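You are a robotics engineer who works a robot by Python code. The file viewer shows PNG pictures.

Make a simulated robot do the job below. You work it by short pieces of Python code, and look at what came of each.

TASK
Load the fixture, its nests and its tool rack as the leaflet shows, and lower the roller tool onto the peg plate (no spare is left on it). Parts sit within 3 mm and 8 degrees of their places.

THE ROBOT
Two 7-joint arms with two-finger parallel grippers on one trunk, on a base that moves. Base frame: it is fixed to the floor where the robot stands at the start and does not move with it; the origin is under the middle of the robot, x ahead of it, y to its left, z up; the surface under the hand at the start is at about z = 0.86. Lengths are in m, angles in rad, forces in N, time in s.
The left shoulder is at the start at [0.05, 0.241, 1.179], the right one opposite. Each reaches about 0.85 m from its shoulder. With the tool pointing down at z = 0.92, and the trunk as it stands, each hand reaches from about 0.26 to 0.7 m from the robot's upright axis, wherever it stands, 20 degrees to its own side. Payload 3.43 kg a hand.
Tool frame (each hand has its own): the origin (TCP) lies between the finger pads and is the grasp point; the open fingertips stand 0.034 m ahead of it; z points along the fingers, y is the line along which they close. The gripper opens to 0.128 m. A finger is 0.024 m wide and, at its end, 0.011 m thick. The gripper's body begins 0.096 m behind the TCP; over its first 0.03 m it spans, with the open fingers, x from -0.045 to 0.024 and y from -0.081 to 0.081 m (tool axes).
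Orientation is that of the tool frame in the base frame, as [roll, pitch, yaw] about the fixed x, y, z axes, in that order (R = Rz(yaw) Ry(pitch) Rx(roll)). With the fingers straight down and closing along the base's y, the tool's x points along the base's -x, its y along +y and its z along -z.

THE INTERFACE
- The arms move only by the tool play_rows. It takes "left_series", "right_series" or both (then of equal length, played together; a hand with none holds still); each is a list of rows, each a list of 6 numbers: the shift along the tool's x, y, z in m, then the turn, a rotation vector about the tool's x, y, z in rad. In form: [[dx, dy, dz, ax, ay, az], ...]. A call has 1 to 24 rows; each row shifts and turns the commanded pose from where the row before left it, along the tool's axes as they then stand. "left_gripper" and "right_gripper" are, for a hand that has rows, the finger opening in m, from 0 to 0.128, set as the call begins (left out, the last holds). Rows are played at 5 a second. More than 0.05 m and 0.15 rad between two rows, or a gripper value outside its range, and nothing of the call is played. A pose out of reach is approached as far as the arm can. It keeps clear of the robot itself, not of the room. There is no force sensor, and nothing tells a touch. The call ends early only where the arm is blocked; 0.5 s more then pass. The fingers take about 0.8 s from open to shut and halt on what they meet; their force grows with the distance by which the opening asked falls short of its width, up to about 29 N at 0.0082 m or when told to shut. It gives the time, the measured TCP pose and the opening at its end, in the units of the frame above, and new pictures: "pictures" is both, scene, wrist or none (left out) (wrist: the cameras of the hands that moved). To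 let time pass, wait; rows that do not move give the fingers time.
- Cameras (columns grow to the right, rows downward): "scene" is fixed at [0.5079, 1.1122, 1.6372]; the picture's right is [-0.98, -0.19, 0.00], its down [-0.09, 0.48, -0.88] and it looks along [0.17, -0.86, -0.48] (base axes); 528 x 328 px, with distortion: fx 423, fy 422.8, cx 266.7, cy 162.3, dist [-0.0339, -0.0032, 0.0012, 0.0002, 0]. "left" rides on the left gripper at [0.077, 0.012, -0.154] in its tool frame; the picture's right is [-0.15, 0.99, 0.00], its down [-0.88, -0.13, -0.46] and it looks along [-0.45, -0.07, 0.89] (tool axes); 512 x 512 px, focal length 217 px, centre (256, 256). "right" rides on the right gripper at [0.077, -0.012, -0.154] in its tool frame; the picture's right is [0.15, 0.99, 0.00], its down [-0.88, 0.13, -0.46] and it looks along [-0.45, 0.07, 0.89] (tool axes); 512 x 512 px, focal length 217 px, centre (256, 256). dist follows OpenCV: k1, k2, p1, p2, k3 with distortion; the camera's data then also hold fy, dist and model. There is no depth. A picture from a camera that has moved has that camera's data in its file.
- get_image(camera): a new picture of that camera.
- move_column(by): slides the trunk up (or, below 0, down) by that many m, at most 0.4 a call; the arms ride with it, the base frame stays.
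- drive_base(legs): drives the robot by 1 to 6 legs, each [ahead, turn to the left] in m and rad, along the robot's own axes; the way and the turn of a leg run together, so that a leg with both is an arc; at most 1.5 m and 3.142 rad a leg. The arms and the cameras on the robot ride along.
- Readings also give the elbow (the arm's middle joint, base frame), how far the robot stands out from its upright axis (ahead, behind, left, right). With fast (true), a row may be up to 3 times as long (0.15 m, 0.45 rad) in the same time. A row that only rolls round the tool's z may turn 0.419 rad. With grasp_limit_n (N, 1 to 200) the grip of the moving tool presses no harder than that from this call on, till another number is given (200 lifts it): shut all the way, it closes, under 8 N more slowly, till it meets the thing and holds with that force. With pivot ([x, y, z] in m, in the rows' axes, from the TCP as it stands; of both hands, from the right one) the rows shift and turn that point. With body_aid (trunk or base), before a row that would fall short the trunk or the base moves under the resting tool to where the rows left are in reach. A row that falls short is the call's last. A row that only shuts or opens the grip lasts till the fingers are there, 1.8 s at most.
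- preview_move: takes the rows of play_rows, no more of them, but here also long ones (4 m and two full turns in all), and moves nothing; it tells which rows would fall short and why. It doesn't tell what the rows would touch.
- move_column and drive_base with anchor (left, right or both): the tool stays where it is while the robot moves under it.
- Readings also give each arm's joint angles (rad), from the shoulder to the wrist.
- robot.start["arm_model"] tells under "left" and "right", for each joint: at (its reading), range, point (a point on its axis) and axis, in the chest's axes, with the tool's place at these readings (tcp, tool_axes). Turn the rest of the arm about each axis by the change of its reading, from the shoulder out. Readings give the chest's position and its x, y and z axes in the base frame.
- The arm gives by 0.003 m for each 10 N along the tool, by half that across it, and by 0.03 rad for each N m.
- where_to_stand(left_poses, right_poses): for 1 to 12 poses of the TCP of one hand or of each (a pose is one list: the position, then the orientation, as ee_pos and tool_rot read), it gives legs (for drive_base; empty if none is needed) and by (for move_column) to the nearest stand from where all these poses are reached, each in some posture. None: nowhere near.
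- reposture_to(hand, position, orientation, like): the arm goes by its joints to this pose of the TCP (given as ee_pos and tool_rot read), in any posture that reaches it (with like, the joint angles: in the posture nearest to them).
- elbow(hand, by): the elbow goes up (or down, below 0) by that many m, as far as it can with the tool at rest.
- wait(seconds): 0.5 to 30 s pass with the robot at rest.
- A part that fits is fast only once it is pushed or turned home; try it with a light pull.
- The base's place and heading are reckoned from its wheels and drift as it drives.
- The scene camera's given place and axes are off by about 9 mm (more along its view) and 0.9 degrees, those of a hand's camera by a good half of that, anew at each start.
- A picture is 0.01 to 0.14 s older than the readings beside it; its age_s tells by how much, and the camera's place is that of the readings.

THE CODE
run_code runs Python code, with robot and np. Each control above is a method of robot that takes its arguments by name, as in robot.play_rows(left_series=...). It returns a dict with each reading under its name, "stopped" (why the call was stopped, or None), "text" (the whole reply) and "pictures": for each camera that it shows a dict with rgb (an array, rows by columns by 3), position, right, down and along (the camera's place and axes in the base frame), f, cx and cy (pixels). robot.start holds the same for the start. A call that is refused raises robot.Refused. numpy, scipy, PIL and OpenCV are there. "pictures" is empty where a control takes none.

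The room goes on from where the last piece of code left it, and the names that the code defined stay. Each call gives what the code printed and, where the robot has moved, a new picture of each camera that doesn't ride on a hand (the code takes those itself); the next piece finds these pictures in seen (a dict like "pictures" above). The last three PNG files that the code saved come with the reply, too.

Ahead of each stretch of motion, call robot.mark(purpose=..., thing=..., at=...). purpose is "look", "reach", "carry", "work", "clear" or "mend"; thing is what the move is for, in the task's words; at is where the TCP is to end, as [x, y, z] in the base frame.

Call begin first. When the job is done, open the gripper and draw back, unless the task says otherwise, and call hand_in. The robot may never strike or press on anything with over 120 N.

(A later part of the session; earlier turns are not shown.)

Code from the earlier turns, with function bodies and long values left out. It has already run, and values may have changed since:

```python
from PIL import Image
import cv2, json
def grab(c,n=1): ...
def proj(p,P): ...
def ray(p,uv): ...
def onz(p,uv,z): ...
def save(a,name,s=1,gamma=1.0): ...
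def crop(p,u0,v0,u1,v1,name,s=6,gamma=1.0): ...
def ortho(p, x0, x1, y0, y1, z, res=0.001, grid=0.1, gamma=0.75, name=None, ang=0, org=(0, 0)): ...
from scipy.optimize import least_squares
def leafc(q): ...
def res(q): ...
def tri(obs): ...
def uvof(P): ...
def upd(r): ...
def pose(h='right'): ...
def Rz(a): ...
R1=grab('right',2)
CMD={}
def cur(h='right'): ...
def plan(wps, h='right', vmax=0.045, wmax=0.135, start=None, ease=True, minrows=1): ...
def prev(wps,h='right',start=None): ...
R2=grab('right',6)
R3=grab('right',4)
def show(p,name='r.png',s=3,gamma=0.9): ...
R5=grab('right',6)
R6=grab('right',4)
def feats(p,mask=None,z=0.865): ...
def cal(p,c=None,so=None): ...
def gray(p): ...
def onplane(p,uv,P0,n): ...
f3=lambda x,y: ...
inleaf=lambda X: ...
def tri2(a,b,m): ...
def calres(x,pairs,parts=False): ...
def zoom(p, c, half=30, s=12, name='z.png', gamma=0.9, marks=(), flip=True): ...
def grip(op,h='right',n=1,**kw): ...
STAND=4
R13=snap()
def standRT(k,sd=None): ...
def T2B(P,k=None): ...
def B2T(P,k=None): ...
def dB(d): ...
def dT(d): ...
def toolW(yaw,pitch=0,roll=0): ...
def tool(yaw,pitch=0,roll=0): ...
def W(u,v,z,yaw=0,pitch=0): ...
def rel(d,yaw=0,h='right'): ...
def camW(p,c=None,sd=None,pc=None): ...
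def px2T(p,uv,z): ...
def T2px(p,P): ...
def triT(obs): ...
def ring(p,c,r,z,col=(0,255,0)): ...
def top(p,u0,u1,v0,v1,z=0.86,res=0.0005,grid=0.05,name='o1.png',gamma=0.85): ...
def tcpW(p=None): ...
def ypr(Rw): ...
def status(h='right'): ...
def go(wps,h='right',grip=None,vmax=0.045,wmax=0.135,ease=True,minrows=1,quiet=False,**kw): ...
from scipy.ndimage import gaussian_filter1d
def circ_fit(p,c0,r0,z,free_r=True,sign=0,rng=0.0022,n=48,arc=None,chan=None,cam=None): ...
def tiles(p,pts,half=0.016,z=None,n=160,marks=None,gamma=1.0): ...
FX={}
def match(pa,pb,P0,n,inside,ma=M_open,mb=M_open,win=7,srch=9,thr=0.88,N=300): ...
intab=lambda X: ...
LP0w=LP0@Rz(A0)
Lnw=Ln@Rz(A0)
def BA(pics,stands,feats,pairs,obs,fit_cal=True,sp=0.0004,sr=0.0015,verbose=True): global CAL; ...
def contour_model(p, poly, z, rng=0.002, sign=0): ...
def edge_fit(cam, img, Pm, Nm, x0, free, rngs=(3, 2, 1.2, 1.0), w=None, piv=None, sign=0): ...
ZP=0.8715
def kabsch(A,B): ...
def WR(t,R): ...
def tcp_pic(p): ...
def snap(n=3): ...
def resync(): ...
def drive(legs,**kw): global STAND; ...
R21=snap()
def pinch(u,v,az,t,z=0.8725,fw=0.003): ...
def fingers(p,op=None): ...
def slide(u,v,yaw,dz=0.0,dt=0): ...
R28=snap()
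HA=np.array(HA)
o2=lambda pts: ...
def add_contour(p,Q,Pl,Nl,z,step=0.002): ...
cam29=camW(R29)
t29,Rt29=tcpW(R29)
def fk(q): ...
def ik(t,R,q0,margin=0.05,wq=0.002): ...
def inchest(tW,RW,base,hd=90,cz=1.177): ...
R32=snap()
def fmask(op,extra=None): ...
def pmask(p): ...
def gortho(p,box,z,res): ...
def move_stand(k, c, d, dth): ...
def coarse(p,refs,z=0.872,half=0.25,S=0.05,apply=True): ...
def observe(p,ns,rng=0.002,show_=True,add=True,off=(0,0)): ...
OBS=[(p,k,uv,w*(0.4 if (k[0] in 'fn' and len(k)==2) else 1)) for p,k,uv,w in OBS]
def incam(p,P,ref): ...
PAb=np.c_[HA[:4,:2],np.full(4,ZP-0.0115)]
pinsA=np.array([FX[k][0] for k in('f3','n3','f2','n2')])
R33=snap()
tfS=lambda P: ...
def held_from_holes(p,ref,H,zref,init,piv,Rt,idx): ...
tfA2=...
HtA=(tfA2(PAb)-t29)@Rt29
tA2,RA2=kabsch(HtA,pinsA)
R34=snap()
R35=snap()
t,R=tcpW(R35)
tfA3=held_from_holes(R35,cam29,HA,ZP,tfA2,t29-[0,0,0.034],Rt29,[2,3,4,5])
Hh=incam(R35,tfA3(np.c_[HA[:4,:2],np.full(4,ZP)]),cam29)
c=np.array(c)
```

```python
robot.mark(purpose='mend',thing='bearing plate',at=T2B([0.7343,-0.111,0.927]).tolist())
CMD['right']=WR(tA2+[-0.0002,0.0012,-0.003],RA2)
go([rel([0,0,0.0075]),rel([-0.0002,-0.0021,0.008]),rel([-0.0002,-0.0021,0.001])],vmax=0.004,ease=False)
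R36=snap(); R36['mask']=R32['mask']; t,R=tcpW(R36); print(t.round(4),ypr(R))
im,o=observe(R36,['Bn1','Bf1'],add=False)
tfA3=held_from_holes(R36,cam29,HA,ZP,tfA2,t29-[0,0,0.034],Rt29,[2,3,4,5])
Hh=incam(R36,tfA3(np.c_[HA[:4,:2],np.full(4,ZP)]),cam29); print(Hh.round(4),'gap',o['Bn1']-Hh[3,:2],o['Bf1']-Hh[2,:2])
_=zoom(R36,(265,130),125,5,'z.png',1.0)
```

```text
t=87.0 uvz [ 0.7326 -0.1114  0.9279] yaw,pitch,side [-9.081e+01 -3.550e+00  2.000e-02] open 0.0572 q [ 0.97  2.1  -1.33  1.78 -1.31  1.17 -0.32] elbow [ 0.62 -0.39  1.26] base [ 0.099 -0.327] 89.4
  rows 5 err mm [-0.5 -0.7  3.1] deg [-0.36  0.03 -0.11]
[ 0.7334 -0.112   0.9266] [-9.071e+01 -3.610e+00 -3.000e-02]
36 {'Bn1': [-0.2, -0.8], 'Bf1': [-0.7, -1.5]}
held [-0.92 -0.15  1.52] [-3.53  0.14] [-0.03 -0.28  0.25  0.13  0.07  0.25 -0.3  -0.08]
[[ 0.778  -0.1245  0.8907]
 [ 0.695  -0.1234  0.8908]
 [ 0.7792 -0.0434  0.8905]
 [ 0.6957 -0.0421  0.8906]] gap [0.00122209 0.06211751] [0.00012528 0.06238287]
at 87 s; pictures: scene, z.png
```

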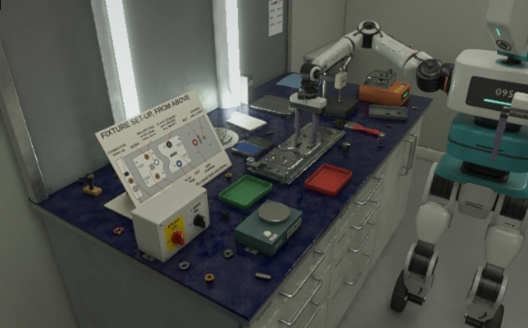

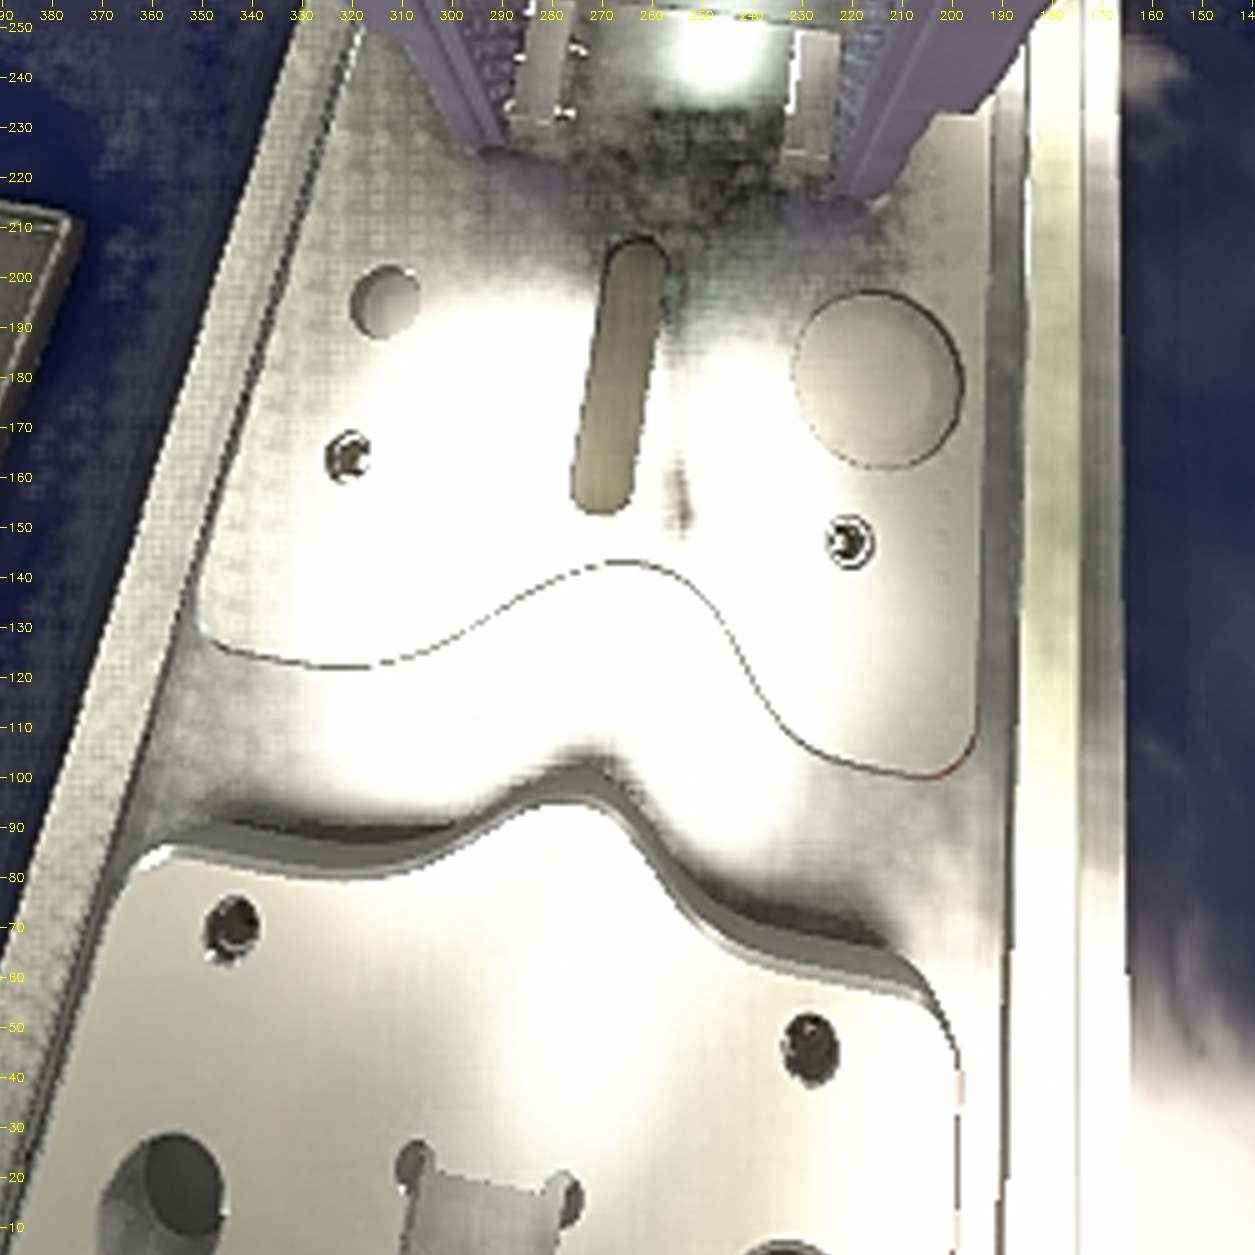

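```python
robot.mark(purpose='clear',thing='bearing plate',at=T2B([0.77,-0.125,0.99]).tolist())
go([rel([0,0,0.003])],grip=0.074,minrows=3,ease=False,quiet=True)
go([rel([0,0,0.03]),W(0.77,-0.125,0.99,-96,0)])
R37=snap()
_=top(R37,0.62,0.96,-0.32,0.08,0.885,0.0003,0.02,gamma=1.0)
ims=[zoom(p,T2px(p,P),22,9,None,0.8) for p,P in [(R21,[0.912,-0.142,0.865]),(R32,[0.912,-0.142,0.865]),(R37,[0.912,-0.142,0.865]),(R1,[0.505,0.57,0.865])]]
Image.fromarray(np.hstack(ims)).save('z.png')
```

```text
t=89.2 uvz [ 0.7689 -0.1245  0.9923] yaw,pitch,side [-95.68   0.11   0.26] open 0.0736 q [ 0.94  2.1  -1.14  1.61 -1.27  1.43 -0.35] elbow [ 0.62 -0.38  1.27] base [ 0.099 -0.327] 89.4
  rows 4 err mm [-1.1  0.5  2.3] deg [-0.14 -0.25  0.32]
at 89 s; pictures: scene, o1.png, z.png
```

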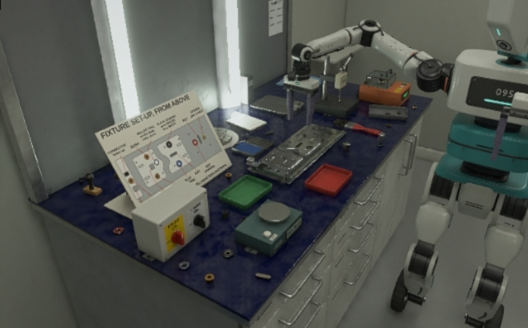

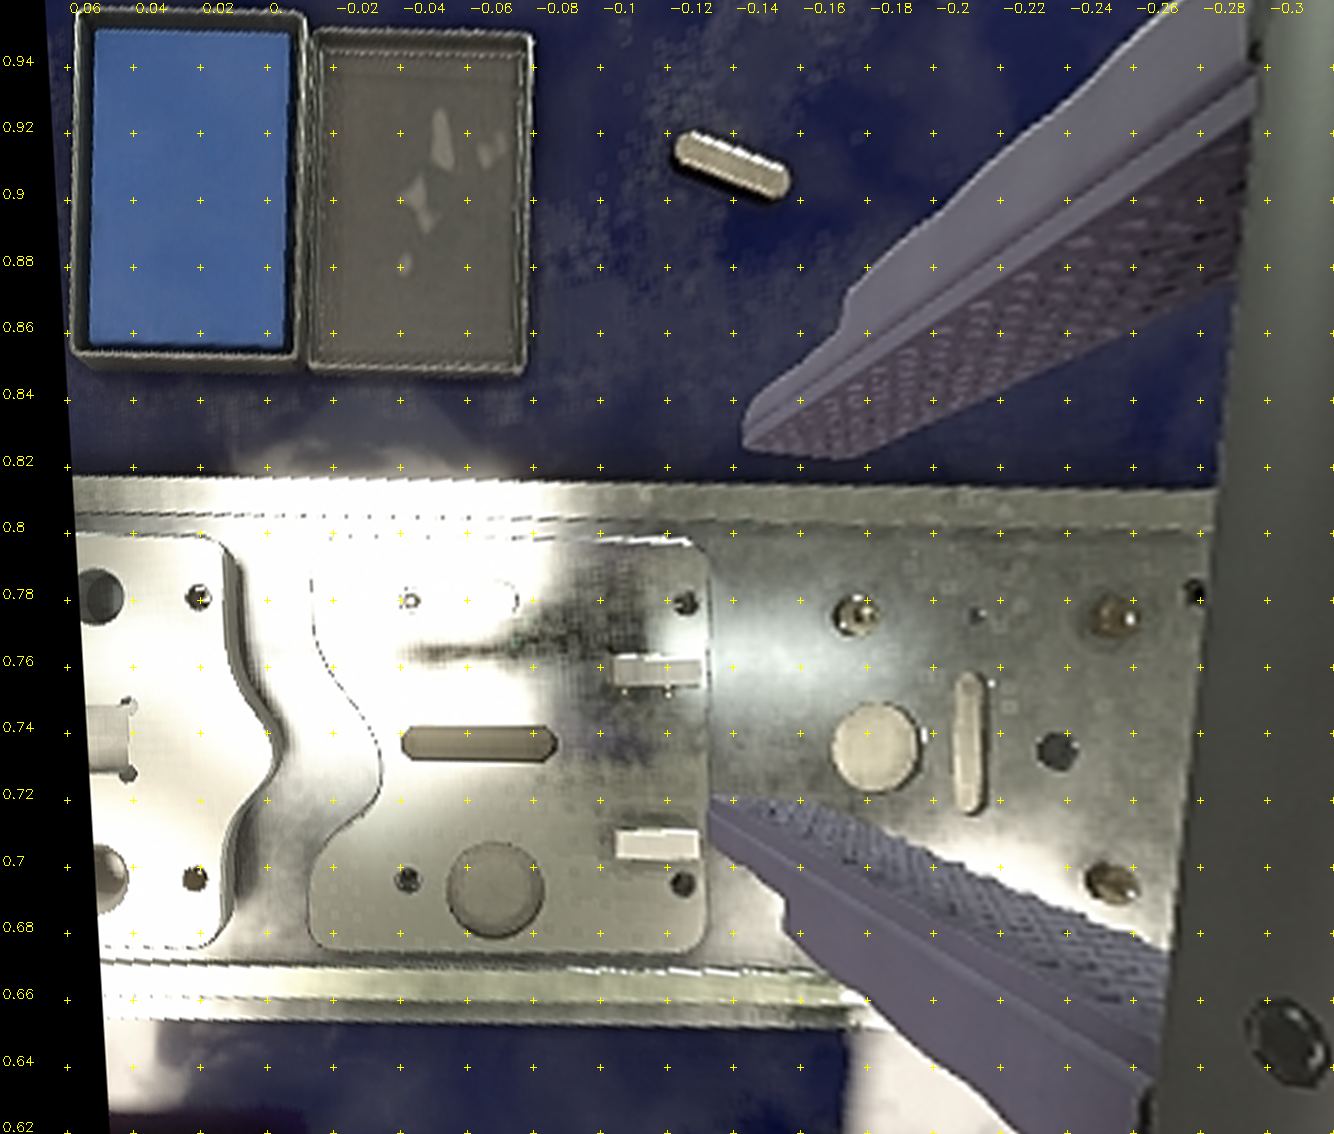

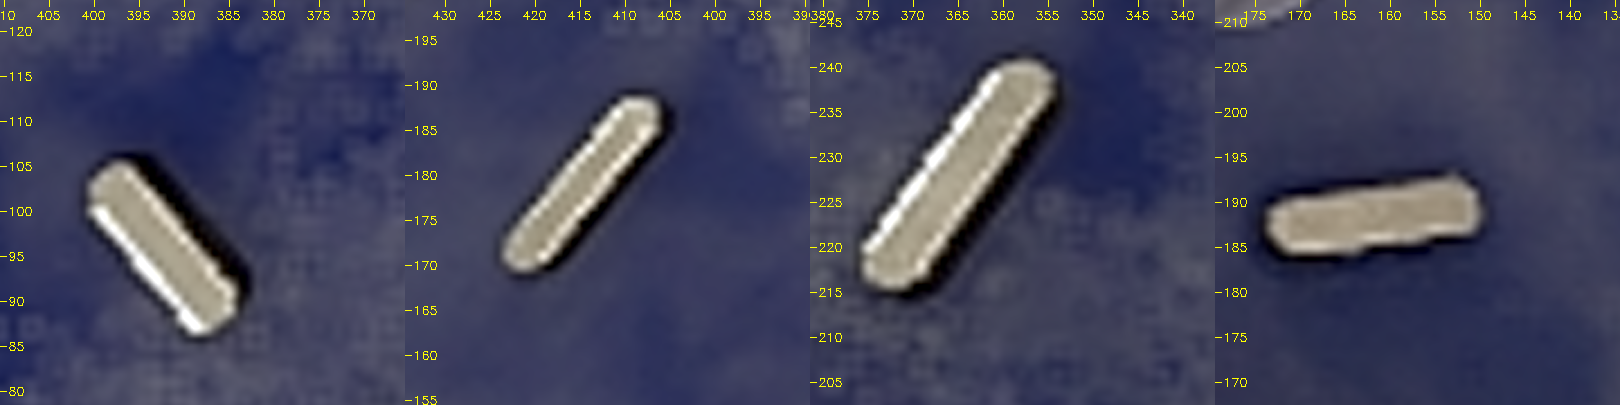

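```python
def stadium(x,n=48):  # u,v,yaw,L,W
    u,v,a,L,Wd=x[:5]; r=Wd/2; h=L/2-r; k=n//3; m=n//6
    s=np.linspace(-1,1,k); th=np.linspace(-np.pi/2,np.pi/2,m+2)[1:-1]
    P=np.r_[np.c_[s*h,-r+0*s],np.c_[h+r*np.cos(th),r*np.sin(th)],np.c_[-s*h,r+0*s],np.c_[-h-r*np.cos(th),-r*np.sin(th)]]
    N=np.r_[np.c_[0*s,-1+0*s],np.c_[np.cos(th),np.sin(th)],np.c_[0*s,1+0*s],np.c_[-np.cos(th),-np.sin(th)]]
    Q=Rz(a)[:2,:2]; return P@Q.T+[u,v],N@Q.T
def rect(x,n=48,f=0.7):
    u,v,a,L,Wd=x[:5]; s=np.linspace(-f,f,n//4); o=np.ones_like(s)
    P=np.r_[np.c_[s*L/2,-o*Wd/2],np.c_[o*L/2,s*Wd/2],np.c_[-s*L/2,o*Wd/2],np.c_[-o*L/2,-s*Wd/2]]; N=np.r_[np.c_[0*s,-o],np.c_[o,0*s],np.c_[0*s,o],np.c_[-o,0*s]]
    Q=Rz(a)[:2,:2]; return P@Q.T+[u,v],N@Q.T
def shape_fit(p,fn,x0,z,free=(0,1,2,3,4),sign=0,rngs=(0.003,0.002,0.0012,0.001),sel=None,chan=None,cam=None):
    q=camW(p) if cam is None else cam; img=np.asarray(p['rgb'],np.float32); x=np.array(x0,float); free=list(free)
    if chan is not None: img=chan(img).astype(np.float32)
    for g in rngs:
        P,N=fn(x); t=np.linspace(-g,g,41); Q=P[:,None]+N[:,None]*t[None,:,None]
        uv=proj(q,np.concatenate([Q,np.full(Q.shape[:2]+(1,),z)],-1)).astype(np.float32)
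        a=cv2.remap(img,uv[...,0],uv[...,1],cv2.INTER_LINEAR).reshape(len(P),41,-1); d=gaussian_filter1d(a,0.0004/(t[1]-t[0]),axis=1,order=1,mode='nearest')
        e=np.linalg.norm(d,axis=2) if sign==0 else sign*d.mean(2)
        k=e.argmax(1); w=np.clip(e.max(1),0,None); w=np.minimum(w/(np.percentile(w,60)+1e-9),1)*((k>0)&(k<40)); E=P+N*t[k][:,None]
        if sel is not None: w=w*sel(P,N)
        def f(y):
            xx=x.copy(); xx[free]=y; P2,N2=fn(xx); return np.r_[w*((P2-E)*N2).sum(1),0.003*(y-x[free])]
        x[free]=least_squares(f,x[free],loss='cauchy',f_scale=0.0003,x_scale=0.001).x
    return x
def outline(p,fn,x,z,col=(0,255,0)):
    P,_=fn(x); P=np.r_[P,P[:1]]; return (T2px(p,np.c_[P,np.full(len(P),z)]),col)
def pr(x): return f'u {x[0]:.4f} v {x[1]:.4f} yaw {np.degrees(x[2]):.1f} L {x[3]*1000:.1f} W {x[4]*1000:.1f}'
ims=[]
for p,x0,z,sg in [(R37,[0.7365,-0.063,np.radians(89),0.046,0.0105],0.891,1),(R28,[0.8965,-0.7005,np.radians(127),0.046,0.0105],ZP,1),(R37,[0.7335,-0.221,np.radians(-1),0.044,0.0095],0.873,-1),(R5,[0.732,-0.219,np.radians(-1),0.044,0.0095],0.873,-1),(R37,[0.919,-0.145,np.radians(71),0.04,0.01],0.868,-1),(R1,[0.505,0.57,np.radians(-8),0.04,0.01],0.868,-1)]:
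    if p is R1: x0[:2]=px2T(R1,(162,188.5),z)[:2]; d=px2T(R1,(173,187),z)-px2T(R1,(151,190),z); x0[2]=np.arctan2(d[1],d[0])
    x=shape_fit(p,stadium,x0,z,sign=sg); print(p['id'],pr(x)); ims.append(zoom(p,T2px(p,[x[0],x[1],z]),26,10,None,0.9,[outline(p,stadium,x,z)]))
Image.fromarray(np.vstack([np.hstack(ims[:3]),np.hstack(ims[3:])])).save('z.png')
```

```text
37 u 0.7376 v -0.0633 yaw 89.6 L 46.0 W 10.6
28 u 0.8967 v -0.7005 yaw 128.4 L 46.1 W 11.4
37 u 0.7348 v -0.2200 yaw 1.8 L 41.8 W 13.7
5 u 0.7341 v -0.2168 yaw -1.0 L 43.9 W 8.5
37 u 0.9204 v -0.1454 yaw 68.9 L 38.6 W 10.5
1 u 0.4963 v 0.5661 yaw -164.2 L 38.9 W 9.5
at 89 s; pictures: z.png
```

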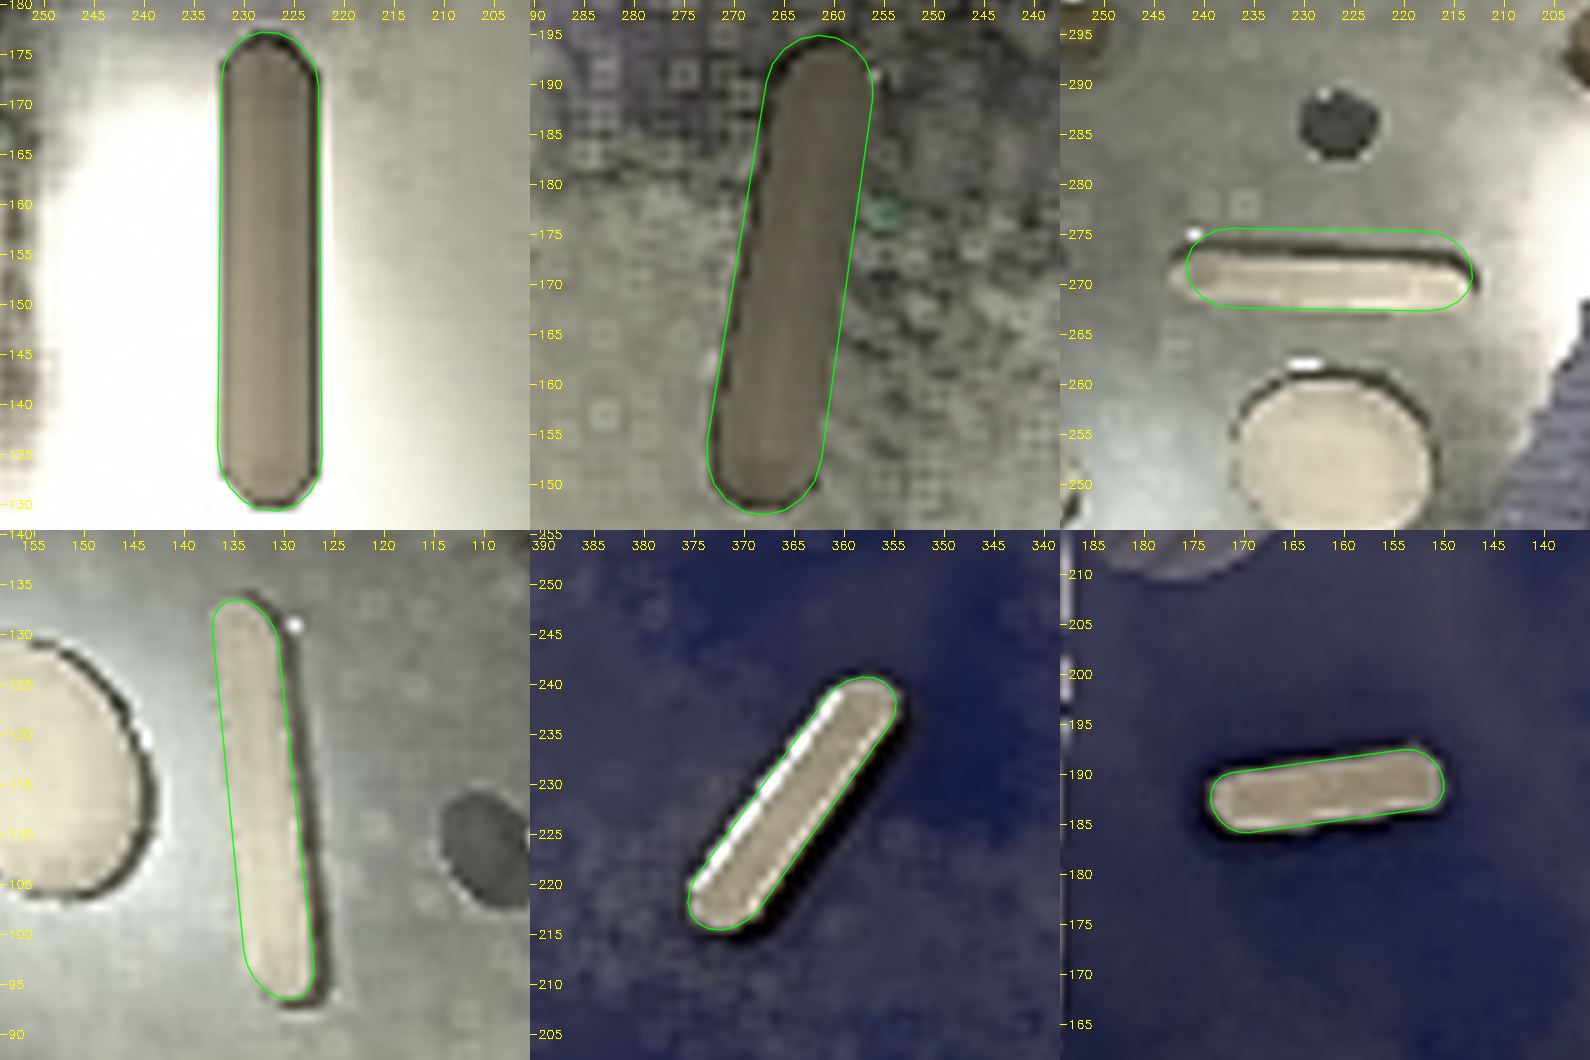

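```python
tAs,RAs=kabsch(np.c_[HA[:4,:2],np.full(4,ZP)],np.array([[0.7787,-0.1233,0.891],[0.6955,-0.1222,0.891],[0.7798,-0.0421,0.891],[0.6965,-0.0409,0.891]]))
for k,i in [('Af3',0),('An3',1),('Af2',2),('An2',3),('Ash',4),('Abig',5)]: FX[k]=[RAs@np.r_[HA[i,:2],ZP]+tAs,HA[i,2],1]
FX['big']=[np.array([0.7335,-0.1885,0.873]),0.0143,0]; FX['sh'][0]=np.array([0.7325,-0.2465,0.873])
FX['s1']=[np.array([0.776,-0.219,0.873]),0.0028,1]; FX['s2']=[np.array([0.692,-0.218,0.873]),0.0028,1]
OBS=[o for o in OBS if o[1]!='big']
ims=[observe(R37,['Bn1','Bf1','Af3','An3','An2','Abig','f4','f5','n5','sh'])[0],
 observe(R36,['Bn1','Bf1','Af2','An2','Ash','Abig'],off=(0,-0.001))[0],observe(R35,['Bn1','Bf1'])[0],observe(R34,['Bn1','Bf1'])[0],
 observe(R5,['s1','s2'])[0],observe(R6,['s1','s2'])[0],observe(R13,['s2'])[0]]
Image.fromarray(np.vstack(ims)).save('z.png')
Image.fromarray(np.hstack([top(p,0.675,0.795,-0.275,-0.165,0.873,0.0002,0.01,None,1.0) for p in (R5,R6,R37)])).save('o1.png')
```

```text
37 {'Bn1': [0.9, -1.0], 'Bf1': [0.5, -1.6], 'Af3': [-0.0, -0.7], 'An3': [0.7, -1.1], 'An2': [1.1, -1.5], 'Abig': [0.8, -1.2], 'f4': [0.8, 0.2], 'f5': [1.2, -0.0], 'n5': [2.3, -0.4], 'sh': [0.7, 0.8]}
36 {'Bn1': [-0.2, -0.8], 'Bf1': [-0.7, -1.5], 'Af2': [0.1, -1.4], 'An2': [0.4, -1.8], 'Ash': [-0.9, -0.9], 'Abig': [-0.7, -0.8]}
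35 {'Bn1': [0.8, -0.0], 'Bf1': [0.9, -0.4]}
34 {'Bn1': [0.7, -0.9], 'Bf1': [0.7, -1.3]}
5 {'s1': [-1.6, 0.2], 's2': [-1.1, 0.2]}
6 {'s1': [-1.0, -0.2], 's2': [-0.9, -0.0]}
13 {'s2': [-1.1, -0.2]}
at 89 s; pictures: z.png, o1.png
```

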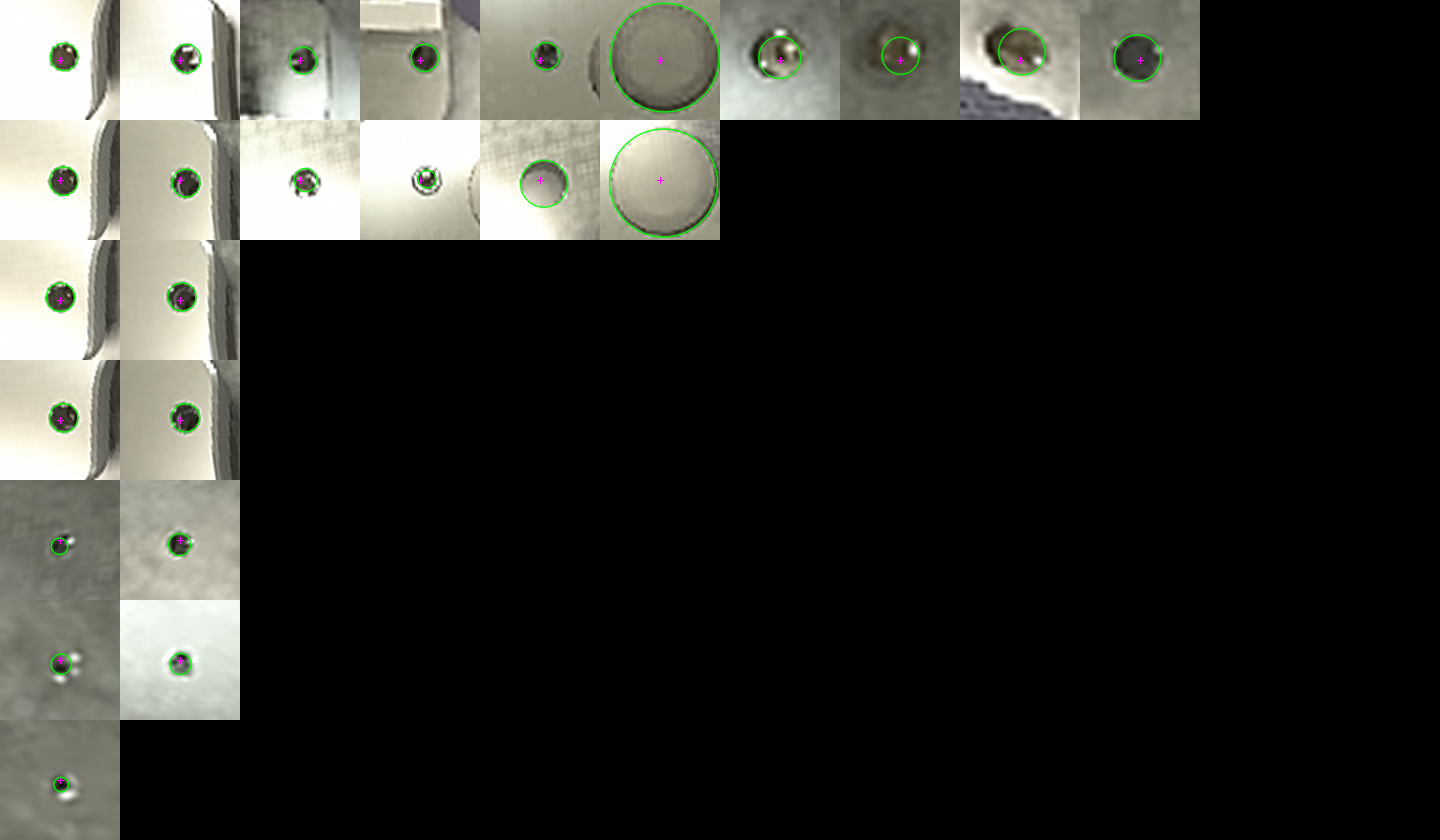

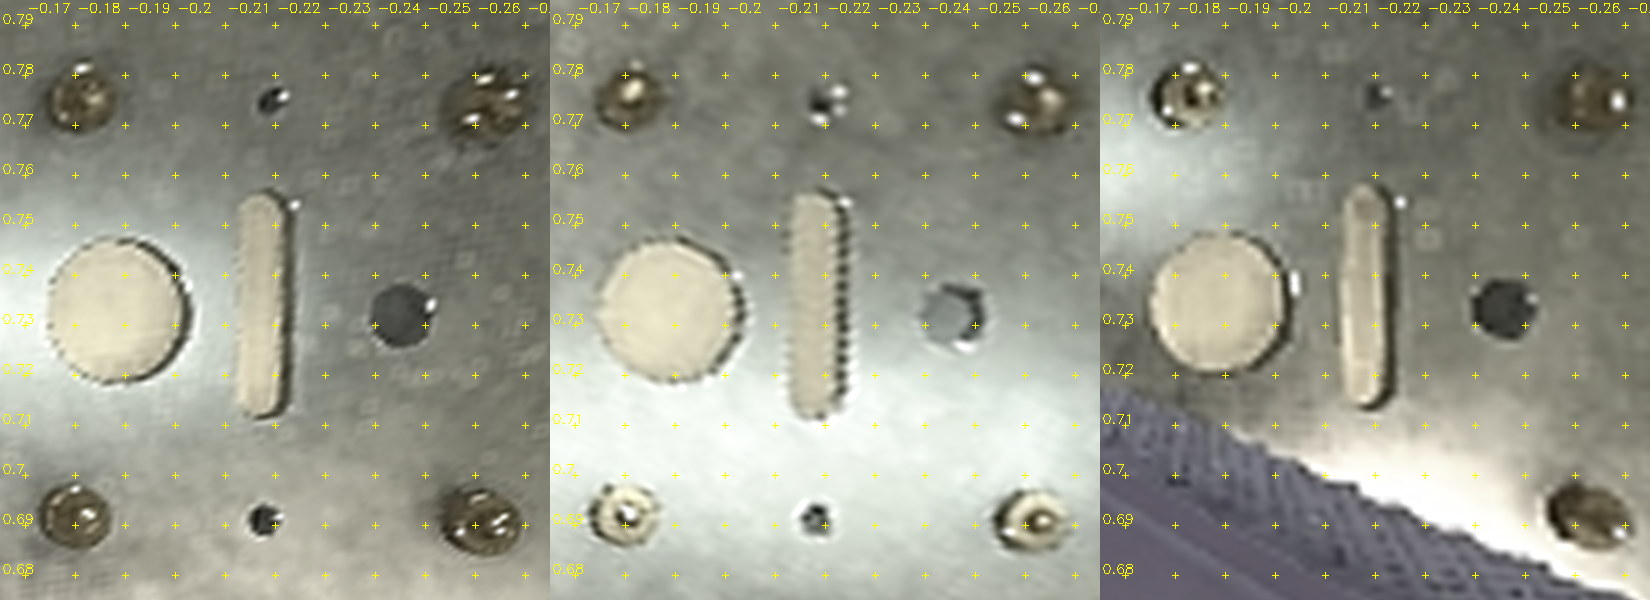

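```python
OBS=[o for o in OBS if not(o[0] is R36 and o[1] in('Af2','An2'))]
CMD['right']=R37['tcp']
robot.mark(purpose='reach',thing='key',at=T2B([0.9204,-0.1454,0.897]).tolist())
go([W(0.89,-0.143,0.965,-108),W(0.9195,-0.1454,0.928,-111)],grip=0.03,vmax=0.04)
R38=snap(); t,R=tcpW(R38); print(t.round(4),ypr(R))
for z in(0.866,0.868,0.870):
    x=shape_fit(R38,stadium,[0.9204,-0.1454,np.radians(69),0.039,0.01],z,sign=-1); x2=shape_fit(R37,stadium,[0.9204,-0.1454,np.radians(69),0.039,0.01],z,sign=-1); print(z,pr(x),'|',pr(x2))
_=zoom(R38,T2px(R38,[x[0],x[1],z]),45,11,'z.png',0.6,[outline(R38,stadium,x,z)]+fingers(R38))
```

```text
t=91.1 uvz [ 0.9181 -0.1468  0.9297] yaw,pitch,side [-1.1121e+02  2.3000e-01 -3.0000e-02] open 0.0301 q [ 0.83  1.7  -1.14  0.69 -1.28  1.45 -0.64] elbow [ 0.65 -0.29  1.2 ] base [ 0.099 -0.327] 89.4
  rows 6 err mm [-1.4 -1.4  1.7] deg [-0.2   0.11 -0.21]
[ 0.9173 -0.1481  0.9283] [-1.1114e+02  2.7000e-01 -6.0000e-02]
0.866 u 0.9201 v -0.1477 yaw 69.0 L 38.8 W 9.7 | u 0.9215 v -0.1461 yaw 68.9 L 38.9 W 10.6
0.868 u 0.9203 v -0.1470 yaw 69.0 L 38.5 W 9.6 | u 0.9204 v -0.1455 yaw 68.9 L 38.7 W 10.5
0.87 u 0.9204 v -0.1464 yaw 69.0 L 38.1 W 9.5 | u 0.9193 v -0.1448 yaw 68.9 L 38.4 W 10.4
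at 91 s; pictures: scene, z.png
```

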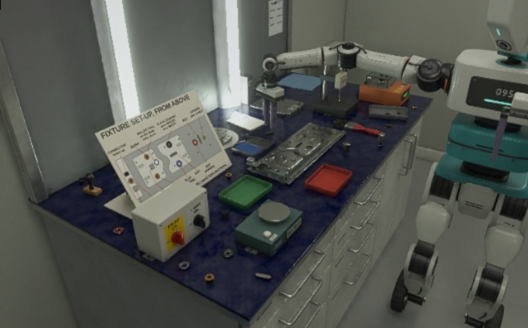

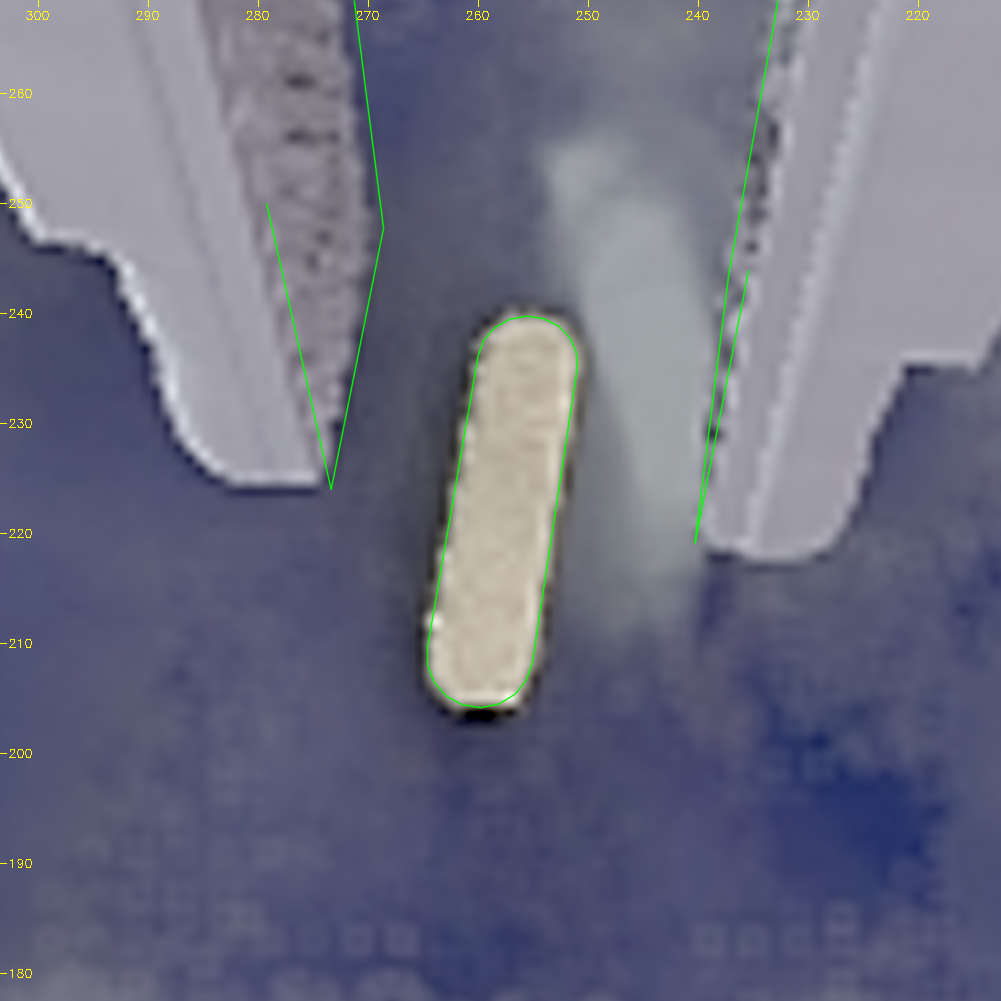

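```python
def sync(p,zavg=True):
    # command reference = pose by this picture (height averaged with reading and earlier command)
    t,R=p['tcp']; t=t.copy()
    if zavg and p.get('cmd') is not None: t[2]=(t[2]+p['tcp_read'][0][2]+p['cmd'][0][2])/3
    CMD['right']=(t,R)
sync(R38)
go([W(0.9203,-0.147,0.91,-111),W(0.9203,-0.147,0.8968,-111)],vmax=0.015)
grip(0.0)
R39=snap(); t,R=tcpW(R39); print(t.round(4),ypr(R))
xk=shape_fit(R39,stadium,[0.9203,-0.147,np.radians(69),0.0385,0.0095],0.868,sign=-1,free=(0,1,2,3)); print(pr(xk))
_=zoom(R39,T2px(R39,[xk[0],xk[1],0.868]),45,11,'z.png',0.6,[outline(R39,stadium,xk,0.868)])
```

```text
t=92.2 uvz [ 0.9218 -0.1443  0.896 ] yaw,pitch,side [-1.1115e+02  2.3000e-01 -3.0000e-02] open 0.0301 q [ 0.8   1.64 -1.21  0.62 -1.21  1.38 -0.69] elbow [ 0.66 -0.27  1.18] base [ 0.099 -0.327] 89.4
  rows 4 err mm [ 1.5  2.7 -0.8] deg [-0.2   0.11 -0.15]
opening 0.0086 t 93.4
[ 0.9222 -0.1459  0.8963] [-1.1113e+02 -1.0000e-01  3.3000e-01]
u 0.9222 v -0.1463 yaw 67.5 L 38.9 W 9.5
at 93 s; pictures: scene, z.png
```

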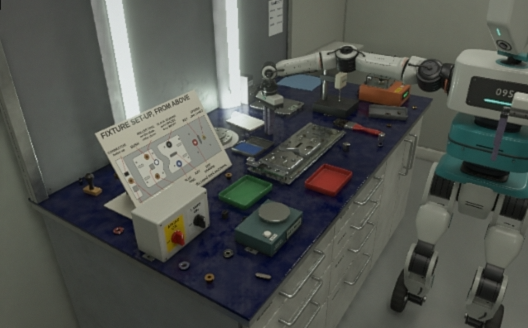

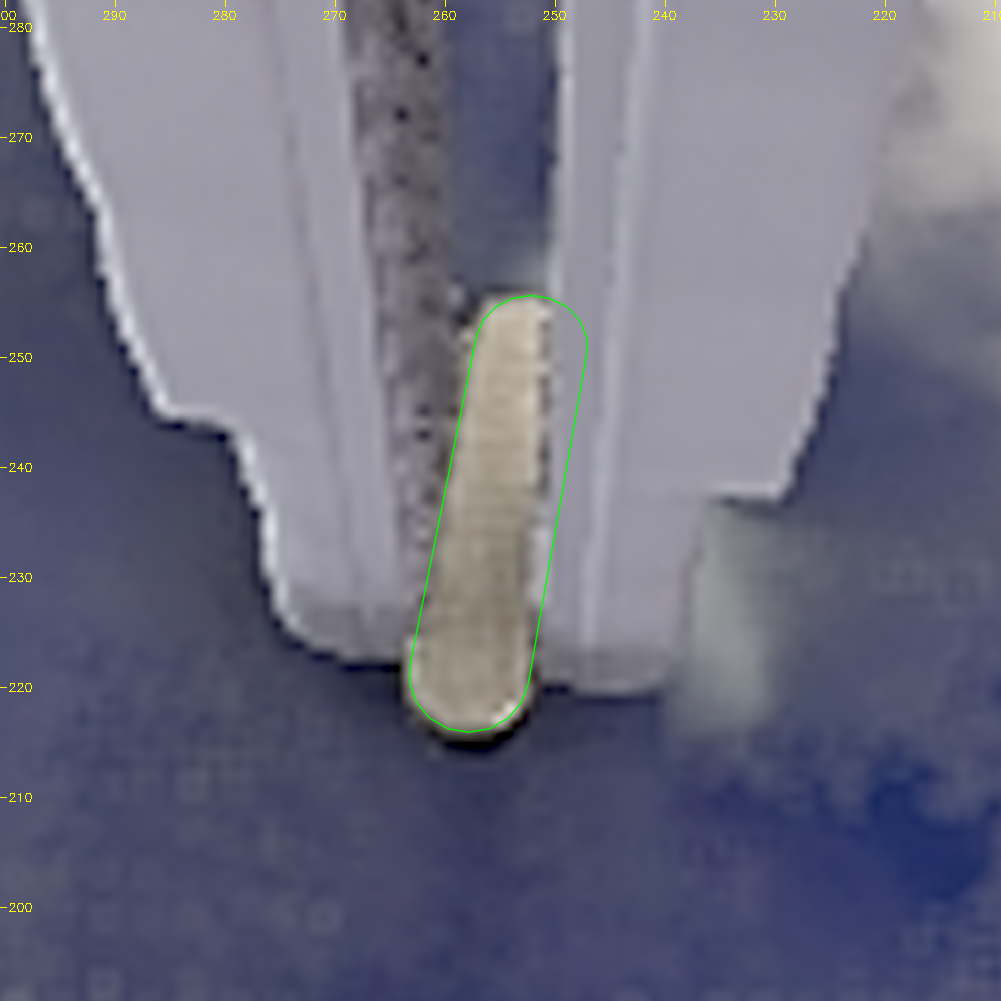

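```python
t,R=tcpW(R39); KEYt=(np.array([xk[0],xk[1],0.86])-t)@R; print(KEYt.round(4))
robot.mark(purpose='carry',thing='key',at=T2B([0.7335,-0.2185,0.906]).tolist())
go([W(0.905,-0.152,0.945,-118),W(0.79,-0.205,0.96,-168),W(0.7335,-0.2185,0.932,-181)])
R40=snap(); t,R=tcpW(R40); print(t.round(4),ypr(R))
_=top(R40,0.66,0.82,-0.30,-0.14,0.873,0.00016,0.01,gamma=1.0)
```

```text
[-0.0005  0.      0.0363]
t=96.1 uvz [ 0.7349 -0.2155  0.9316] yaw,pitch,side [ 1.7883e+02 -1.1000e-01 -9.0000e-02] open 0.0086 q [ 0.8   2.36 -1.45  1.87 -1.14  1.01  1.  ] elbow [ 0.58 -0.42  1.32] base [ 0.099 -0.327] 89.4
  rows 11 err mm [ 1.4  3.  -0.4] deg [ 0.09 -0.12 -0.17]
[ 0.7362 -0.2165  0.931 ] [ 1.7893e+02 -1.4000e-01  6.0000e-02]
at 96 s; pictures: scene, o1.png
```

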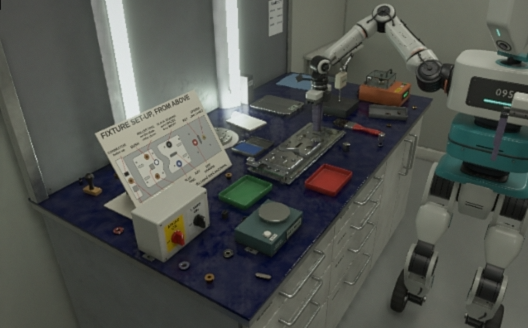

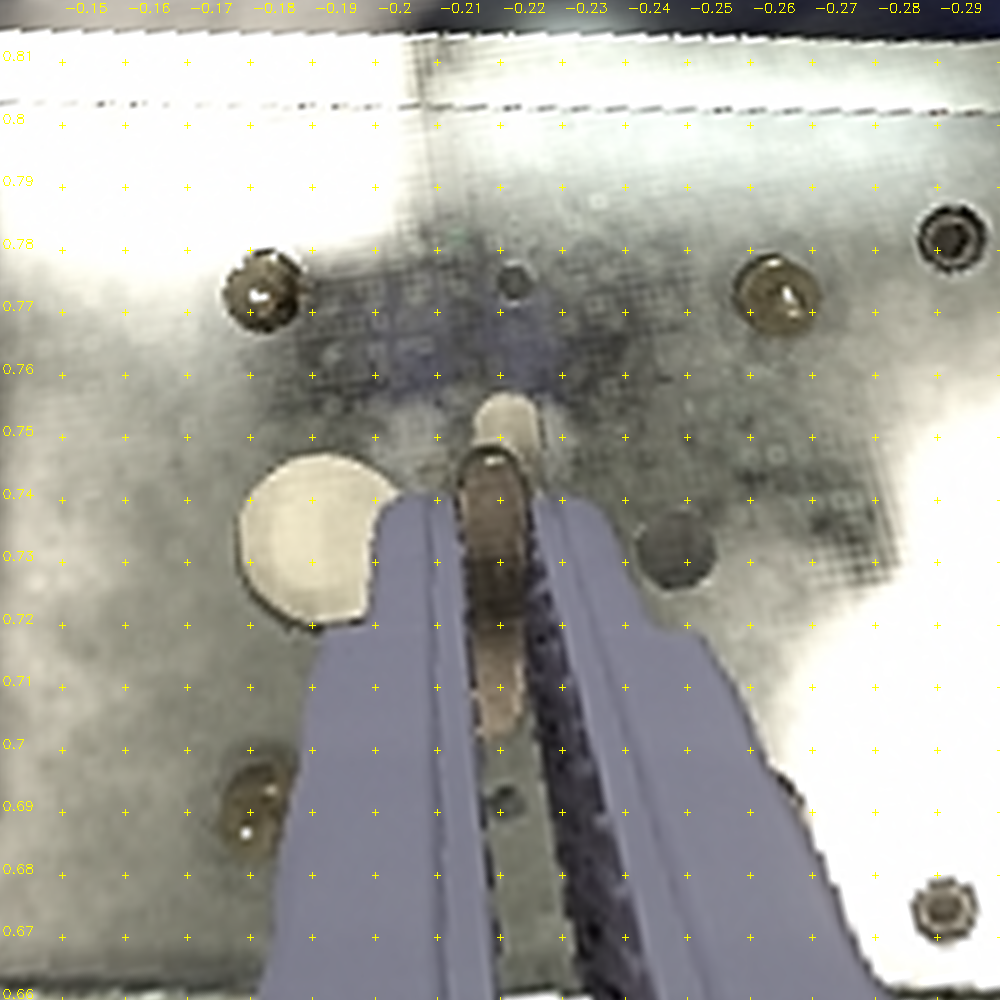

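```python
def meas_baseslot(p,g):
    a=circ_fit(p,np.array([0.775,-0.2222])+g,0.0028,0.873,rng=0.0012)[0]
    b=circ_fit(p,np.array([0.7333,-0.1923])+g,0.0143,0.873,rng=0.0015,arc=(0,170),free_r=False,sign=0)[0]
    x=shape_fit(p,stadium,[0.734+g[0],-0.2210+g[1],np.radians(-1),0.046,0.0108],0.873,free=(0,1),sign=-1,sel=lambda P,N:(P[:,0]>0.7495+g[0]),rngs=(0.0015,0.001,0.001))
    print('s1',a.round(4),'pocket',b.round(4),'slot',x[:2].round(4)); return a,b,x
a40,b40,x40=meas_baseslot(R40,np.zeros(2))
t,R=tcpW(R40); P=t+R@KEYt; d=np.r_[x40[:2]-P[:2],0.878-P[2]]; print(d.round(4))
go([rel([d[0],d[1],d[2]])],vmax=0.012)
R41=snap(); t,R=tcpW(R41); P=t+R@KEYt; print(P.round(4),ypr(R))
a,b,x=meas_baseslot(R41,np.zeros(2)); print((a-a40)*1000,(b-b40)*1000)
_=top(R41,0.68,0.80,-0.28,-0.16,0.873,0.00012,0.01,gamma=1.0)
```

```text
s1 [ 0.7748 -0.2222] pocket [ 0.7338 -0.1928] slot [ 0.7341 -0.2209]
[-0.0017 -0.0044 -0.0167]
t=97.2 uvz [ 0.7341 -0.2184  0.9142] yaw,pitch,side [ 1.79e+02 -1.10e-01  3.00e-02] open 0.0086 q [ 0.8   2.34 -1.5   1.87 -1.16  0.96  1.01] elbow [ 0.58 -0.42  1.32] base [ 0.099 -0.327] 89.4
  rows 3 err mm [ 2.3  4.5 -1.1] deg [-0.04 -0.11  0.  ]
[ 0.7355 -0.2212  0.8781] [ 1.7896e+02 -2.0000e-02 -1.7000e-01]
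s1 [ 0.7756 -0.2222] pocket [ 0.7343 -0.1924] slot [ 0.7355 -0.2211]
[0.85125604 0.08027167] [0.49095557 0.44923223]
at 97 s; pictures: scene, o1.png
```

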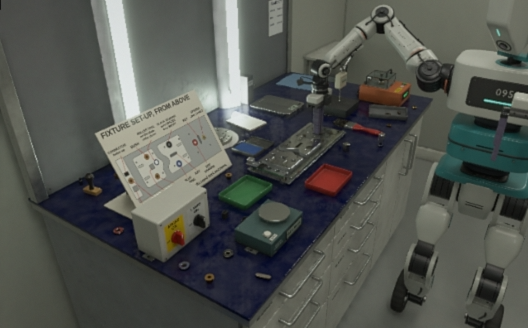

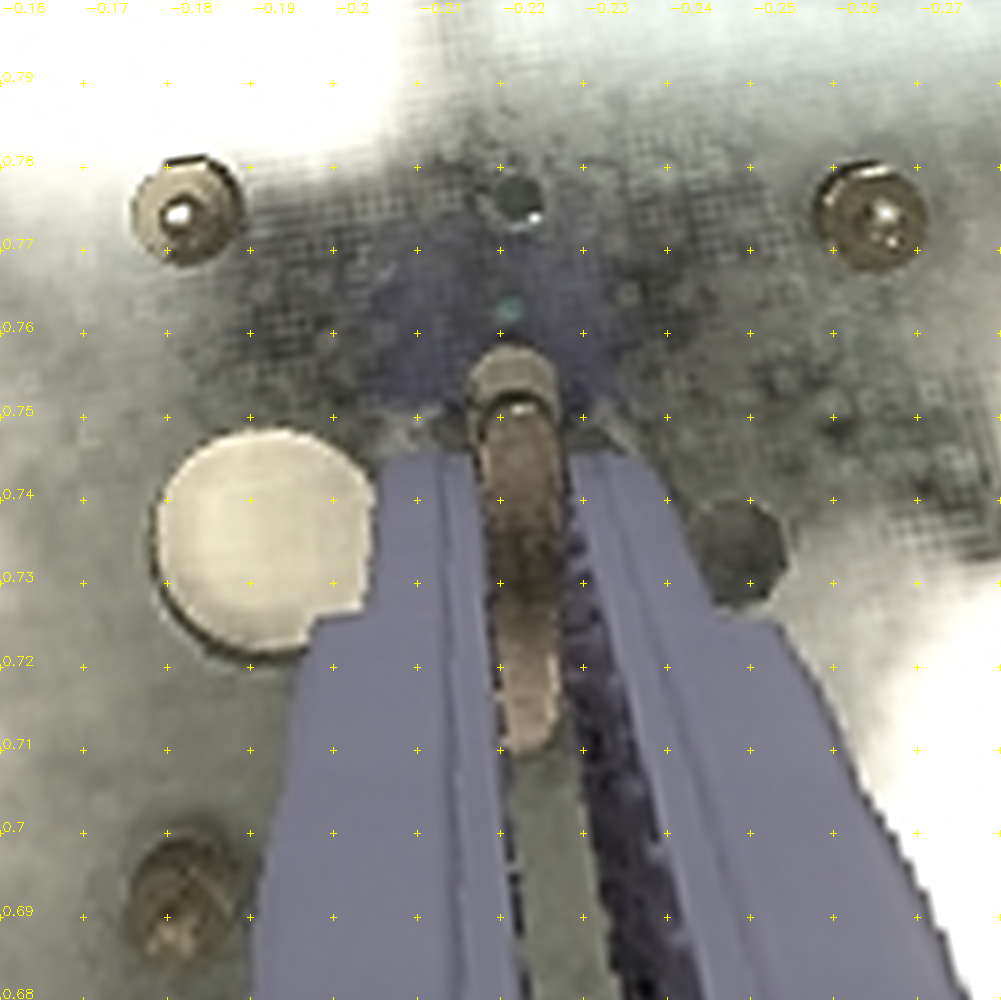

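```python
go([rel([-0.0003,0.0002,-0.008])],vmax=0.004,ease=False)
R42=snap(); t,R=tcpW(R42); print('key bottom',(t+R@KEYt).round(4))
robot.mark(purpose='clear',thing='key',at=T2B([0.725,-0.21,0.97]).tolist())
go([rel([0,0,0.0015])],grip=0.02,minrows=3,ease=False,quiet=True)
go([rel([0,0,0.02]),W(0.70,-0.205,0.975,-181)],grip=0.045)
R43=snap(); show(R43,s=2)
_=top(R43,0.68,0.80,-0.28,-0.16,0.873,0.00012,0.01,gamma=1.0)
```

```text
t=98.1 uvz [ 0.734  -0.2209  0.9072] yaw,pitch,side [ 1.7889e+02 -1.1000e-01 -3.0000e-02] open 0.0086 q [ 0.8   2.33 -1.52  1.88 -1.17  0.94  1.01] elbow [ 0.58 -0.42  1.32] base [ 0.099 -0.327] 89.4
  rows 3 err mm [ 2.5  1.8 -0.1] deg [ 0.03 -0.12 -0.11]
key bottom [ 0.7345 -0.222   0.8704]
t=100.9 uvz [ 0.7018 -0.2025  0.9742] yaw,pitch,side [ 1.79e+02 -1.70e-01  3.00e-02] open 0.0448 q [ 0.77  2.45 -1.31  1.99 -1.11  1.09  1.09] elbow [ 0.56 -0.43  1.34] base [ 0.099 -0.327] 89.4
  rows 4 err mm [ 1.8  2.5 -0.8] deg [-0.04 -0.17  0.  ]
at 101 s; pictures: scene, r.png, o1.png
```

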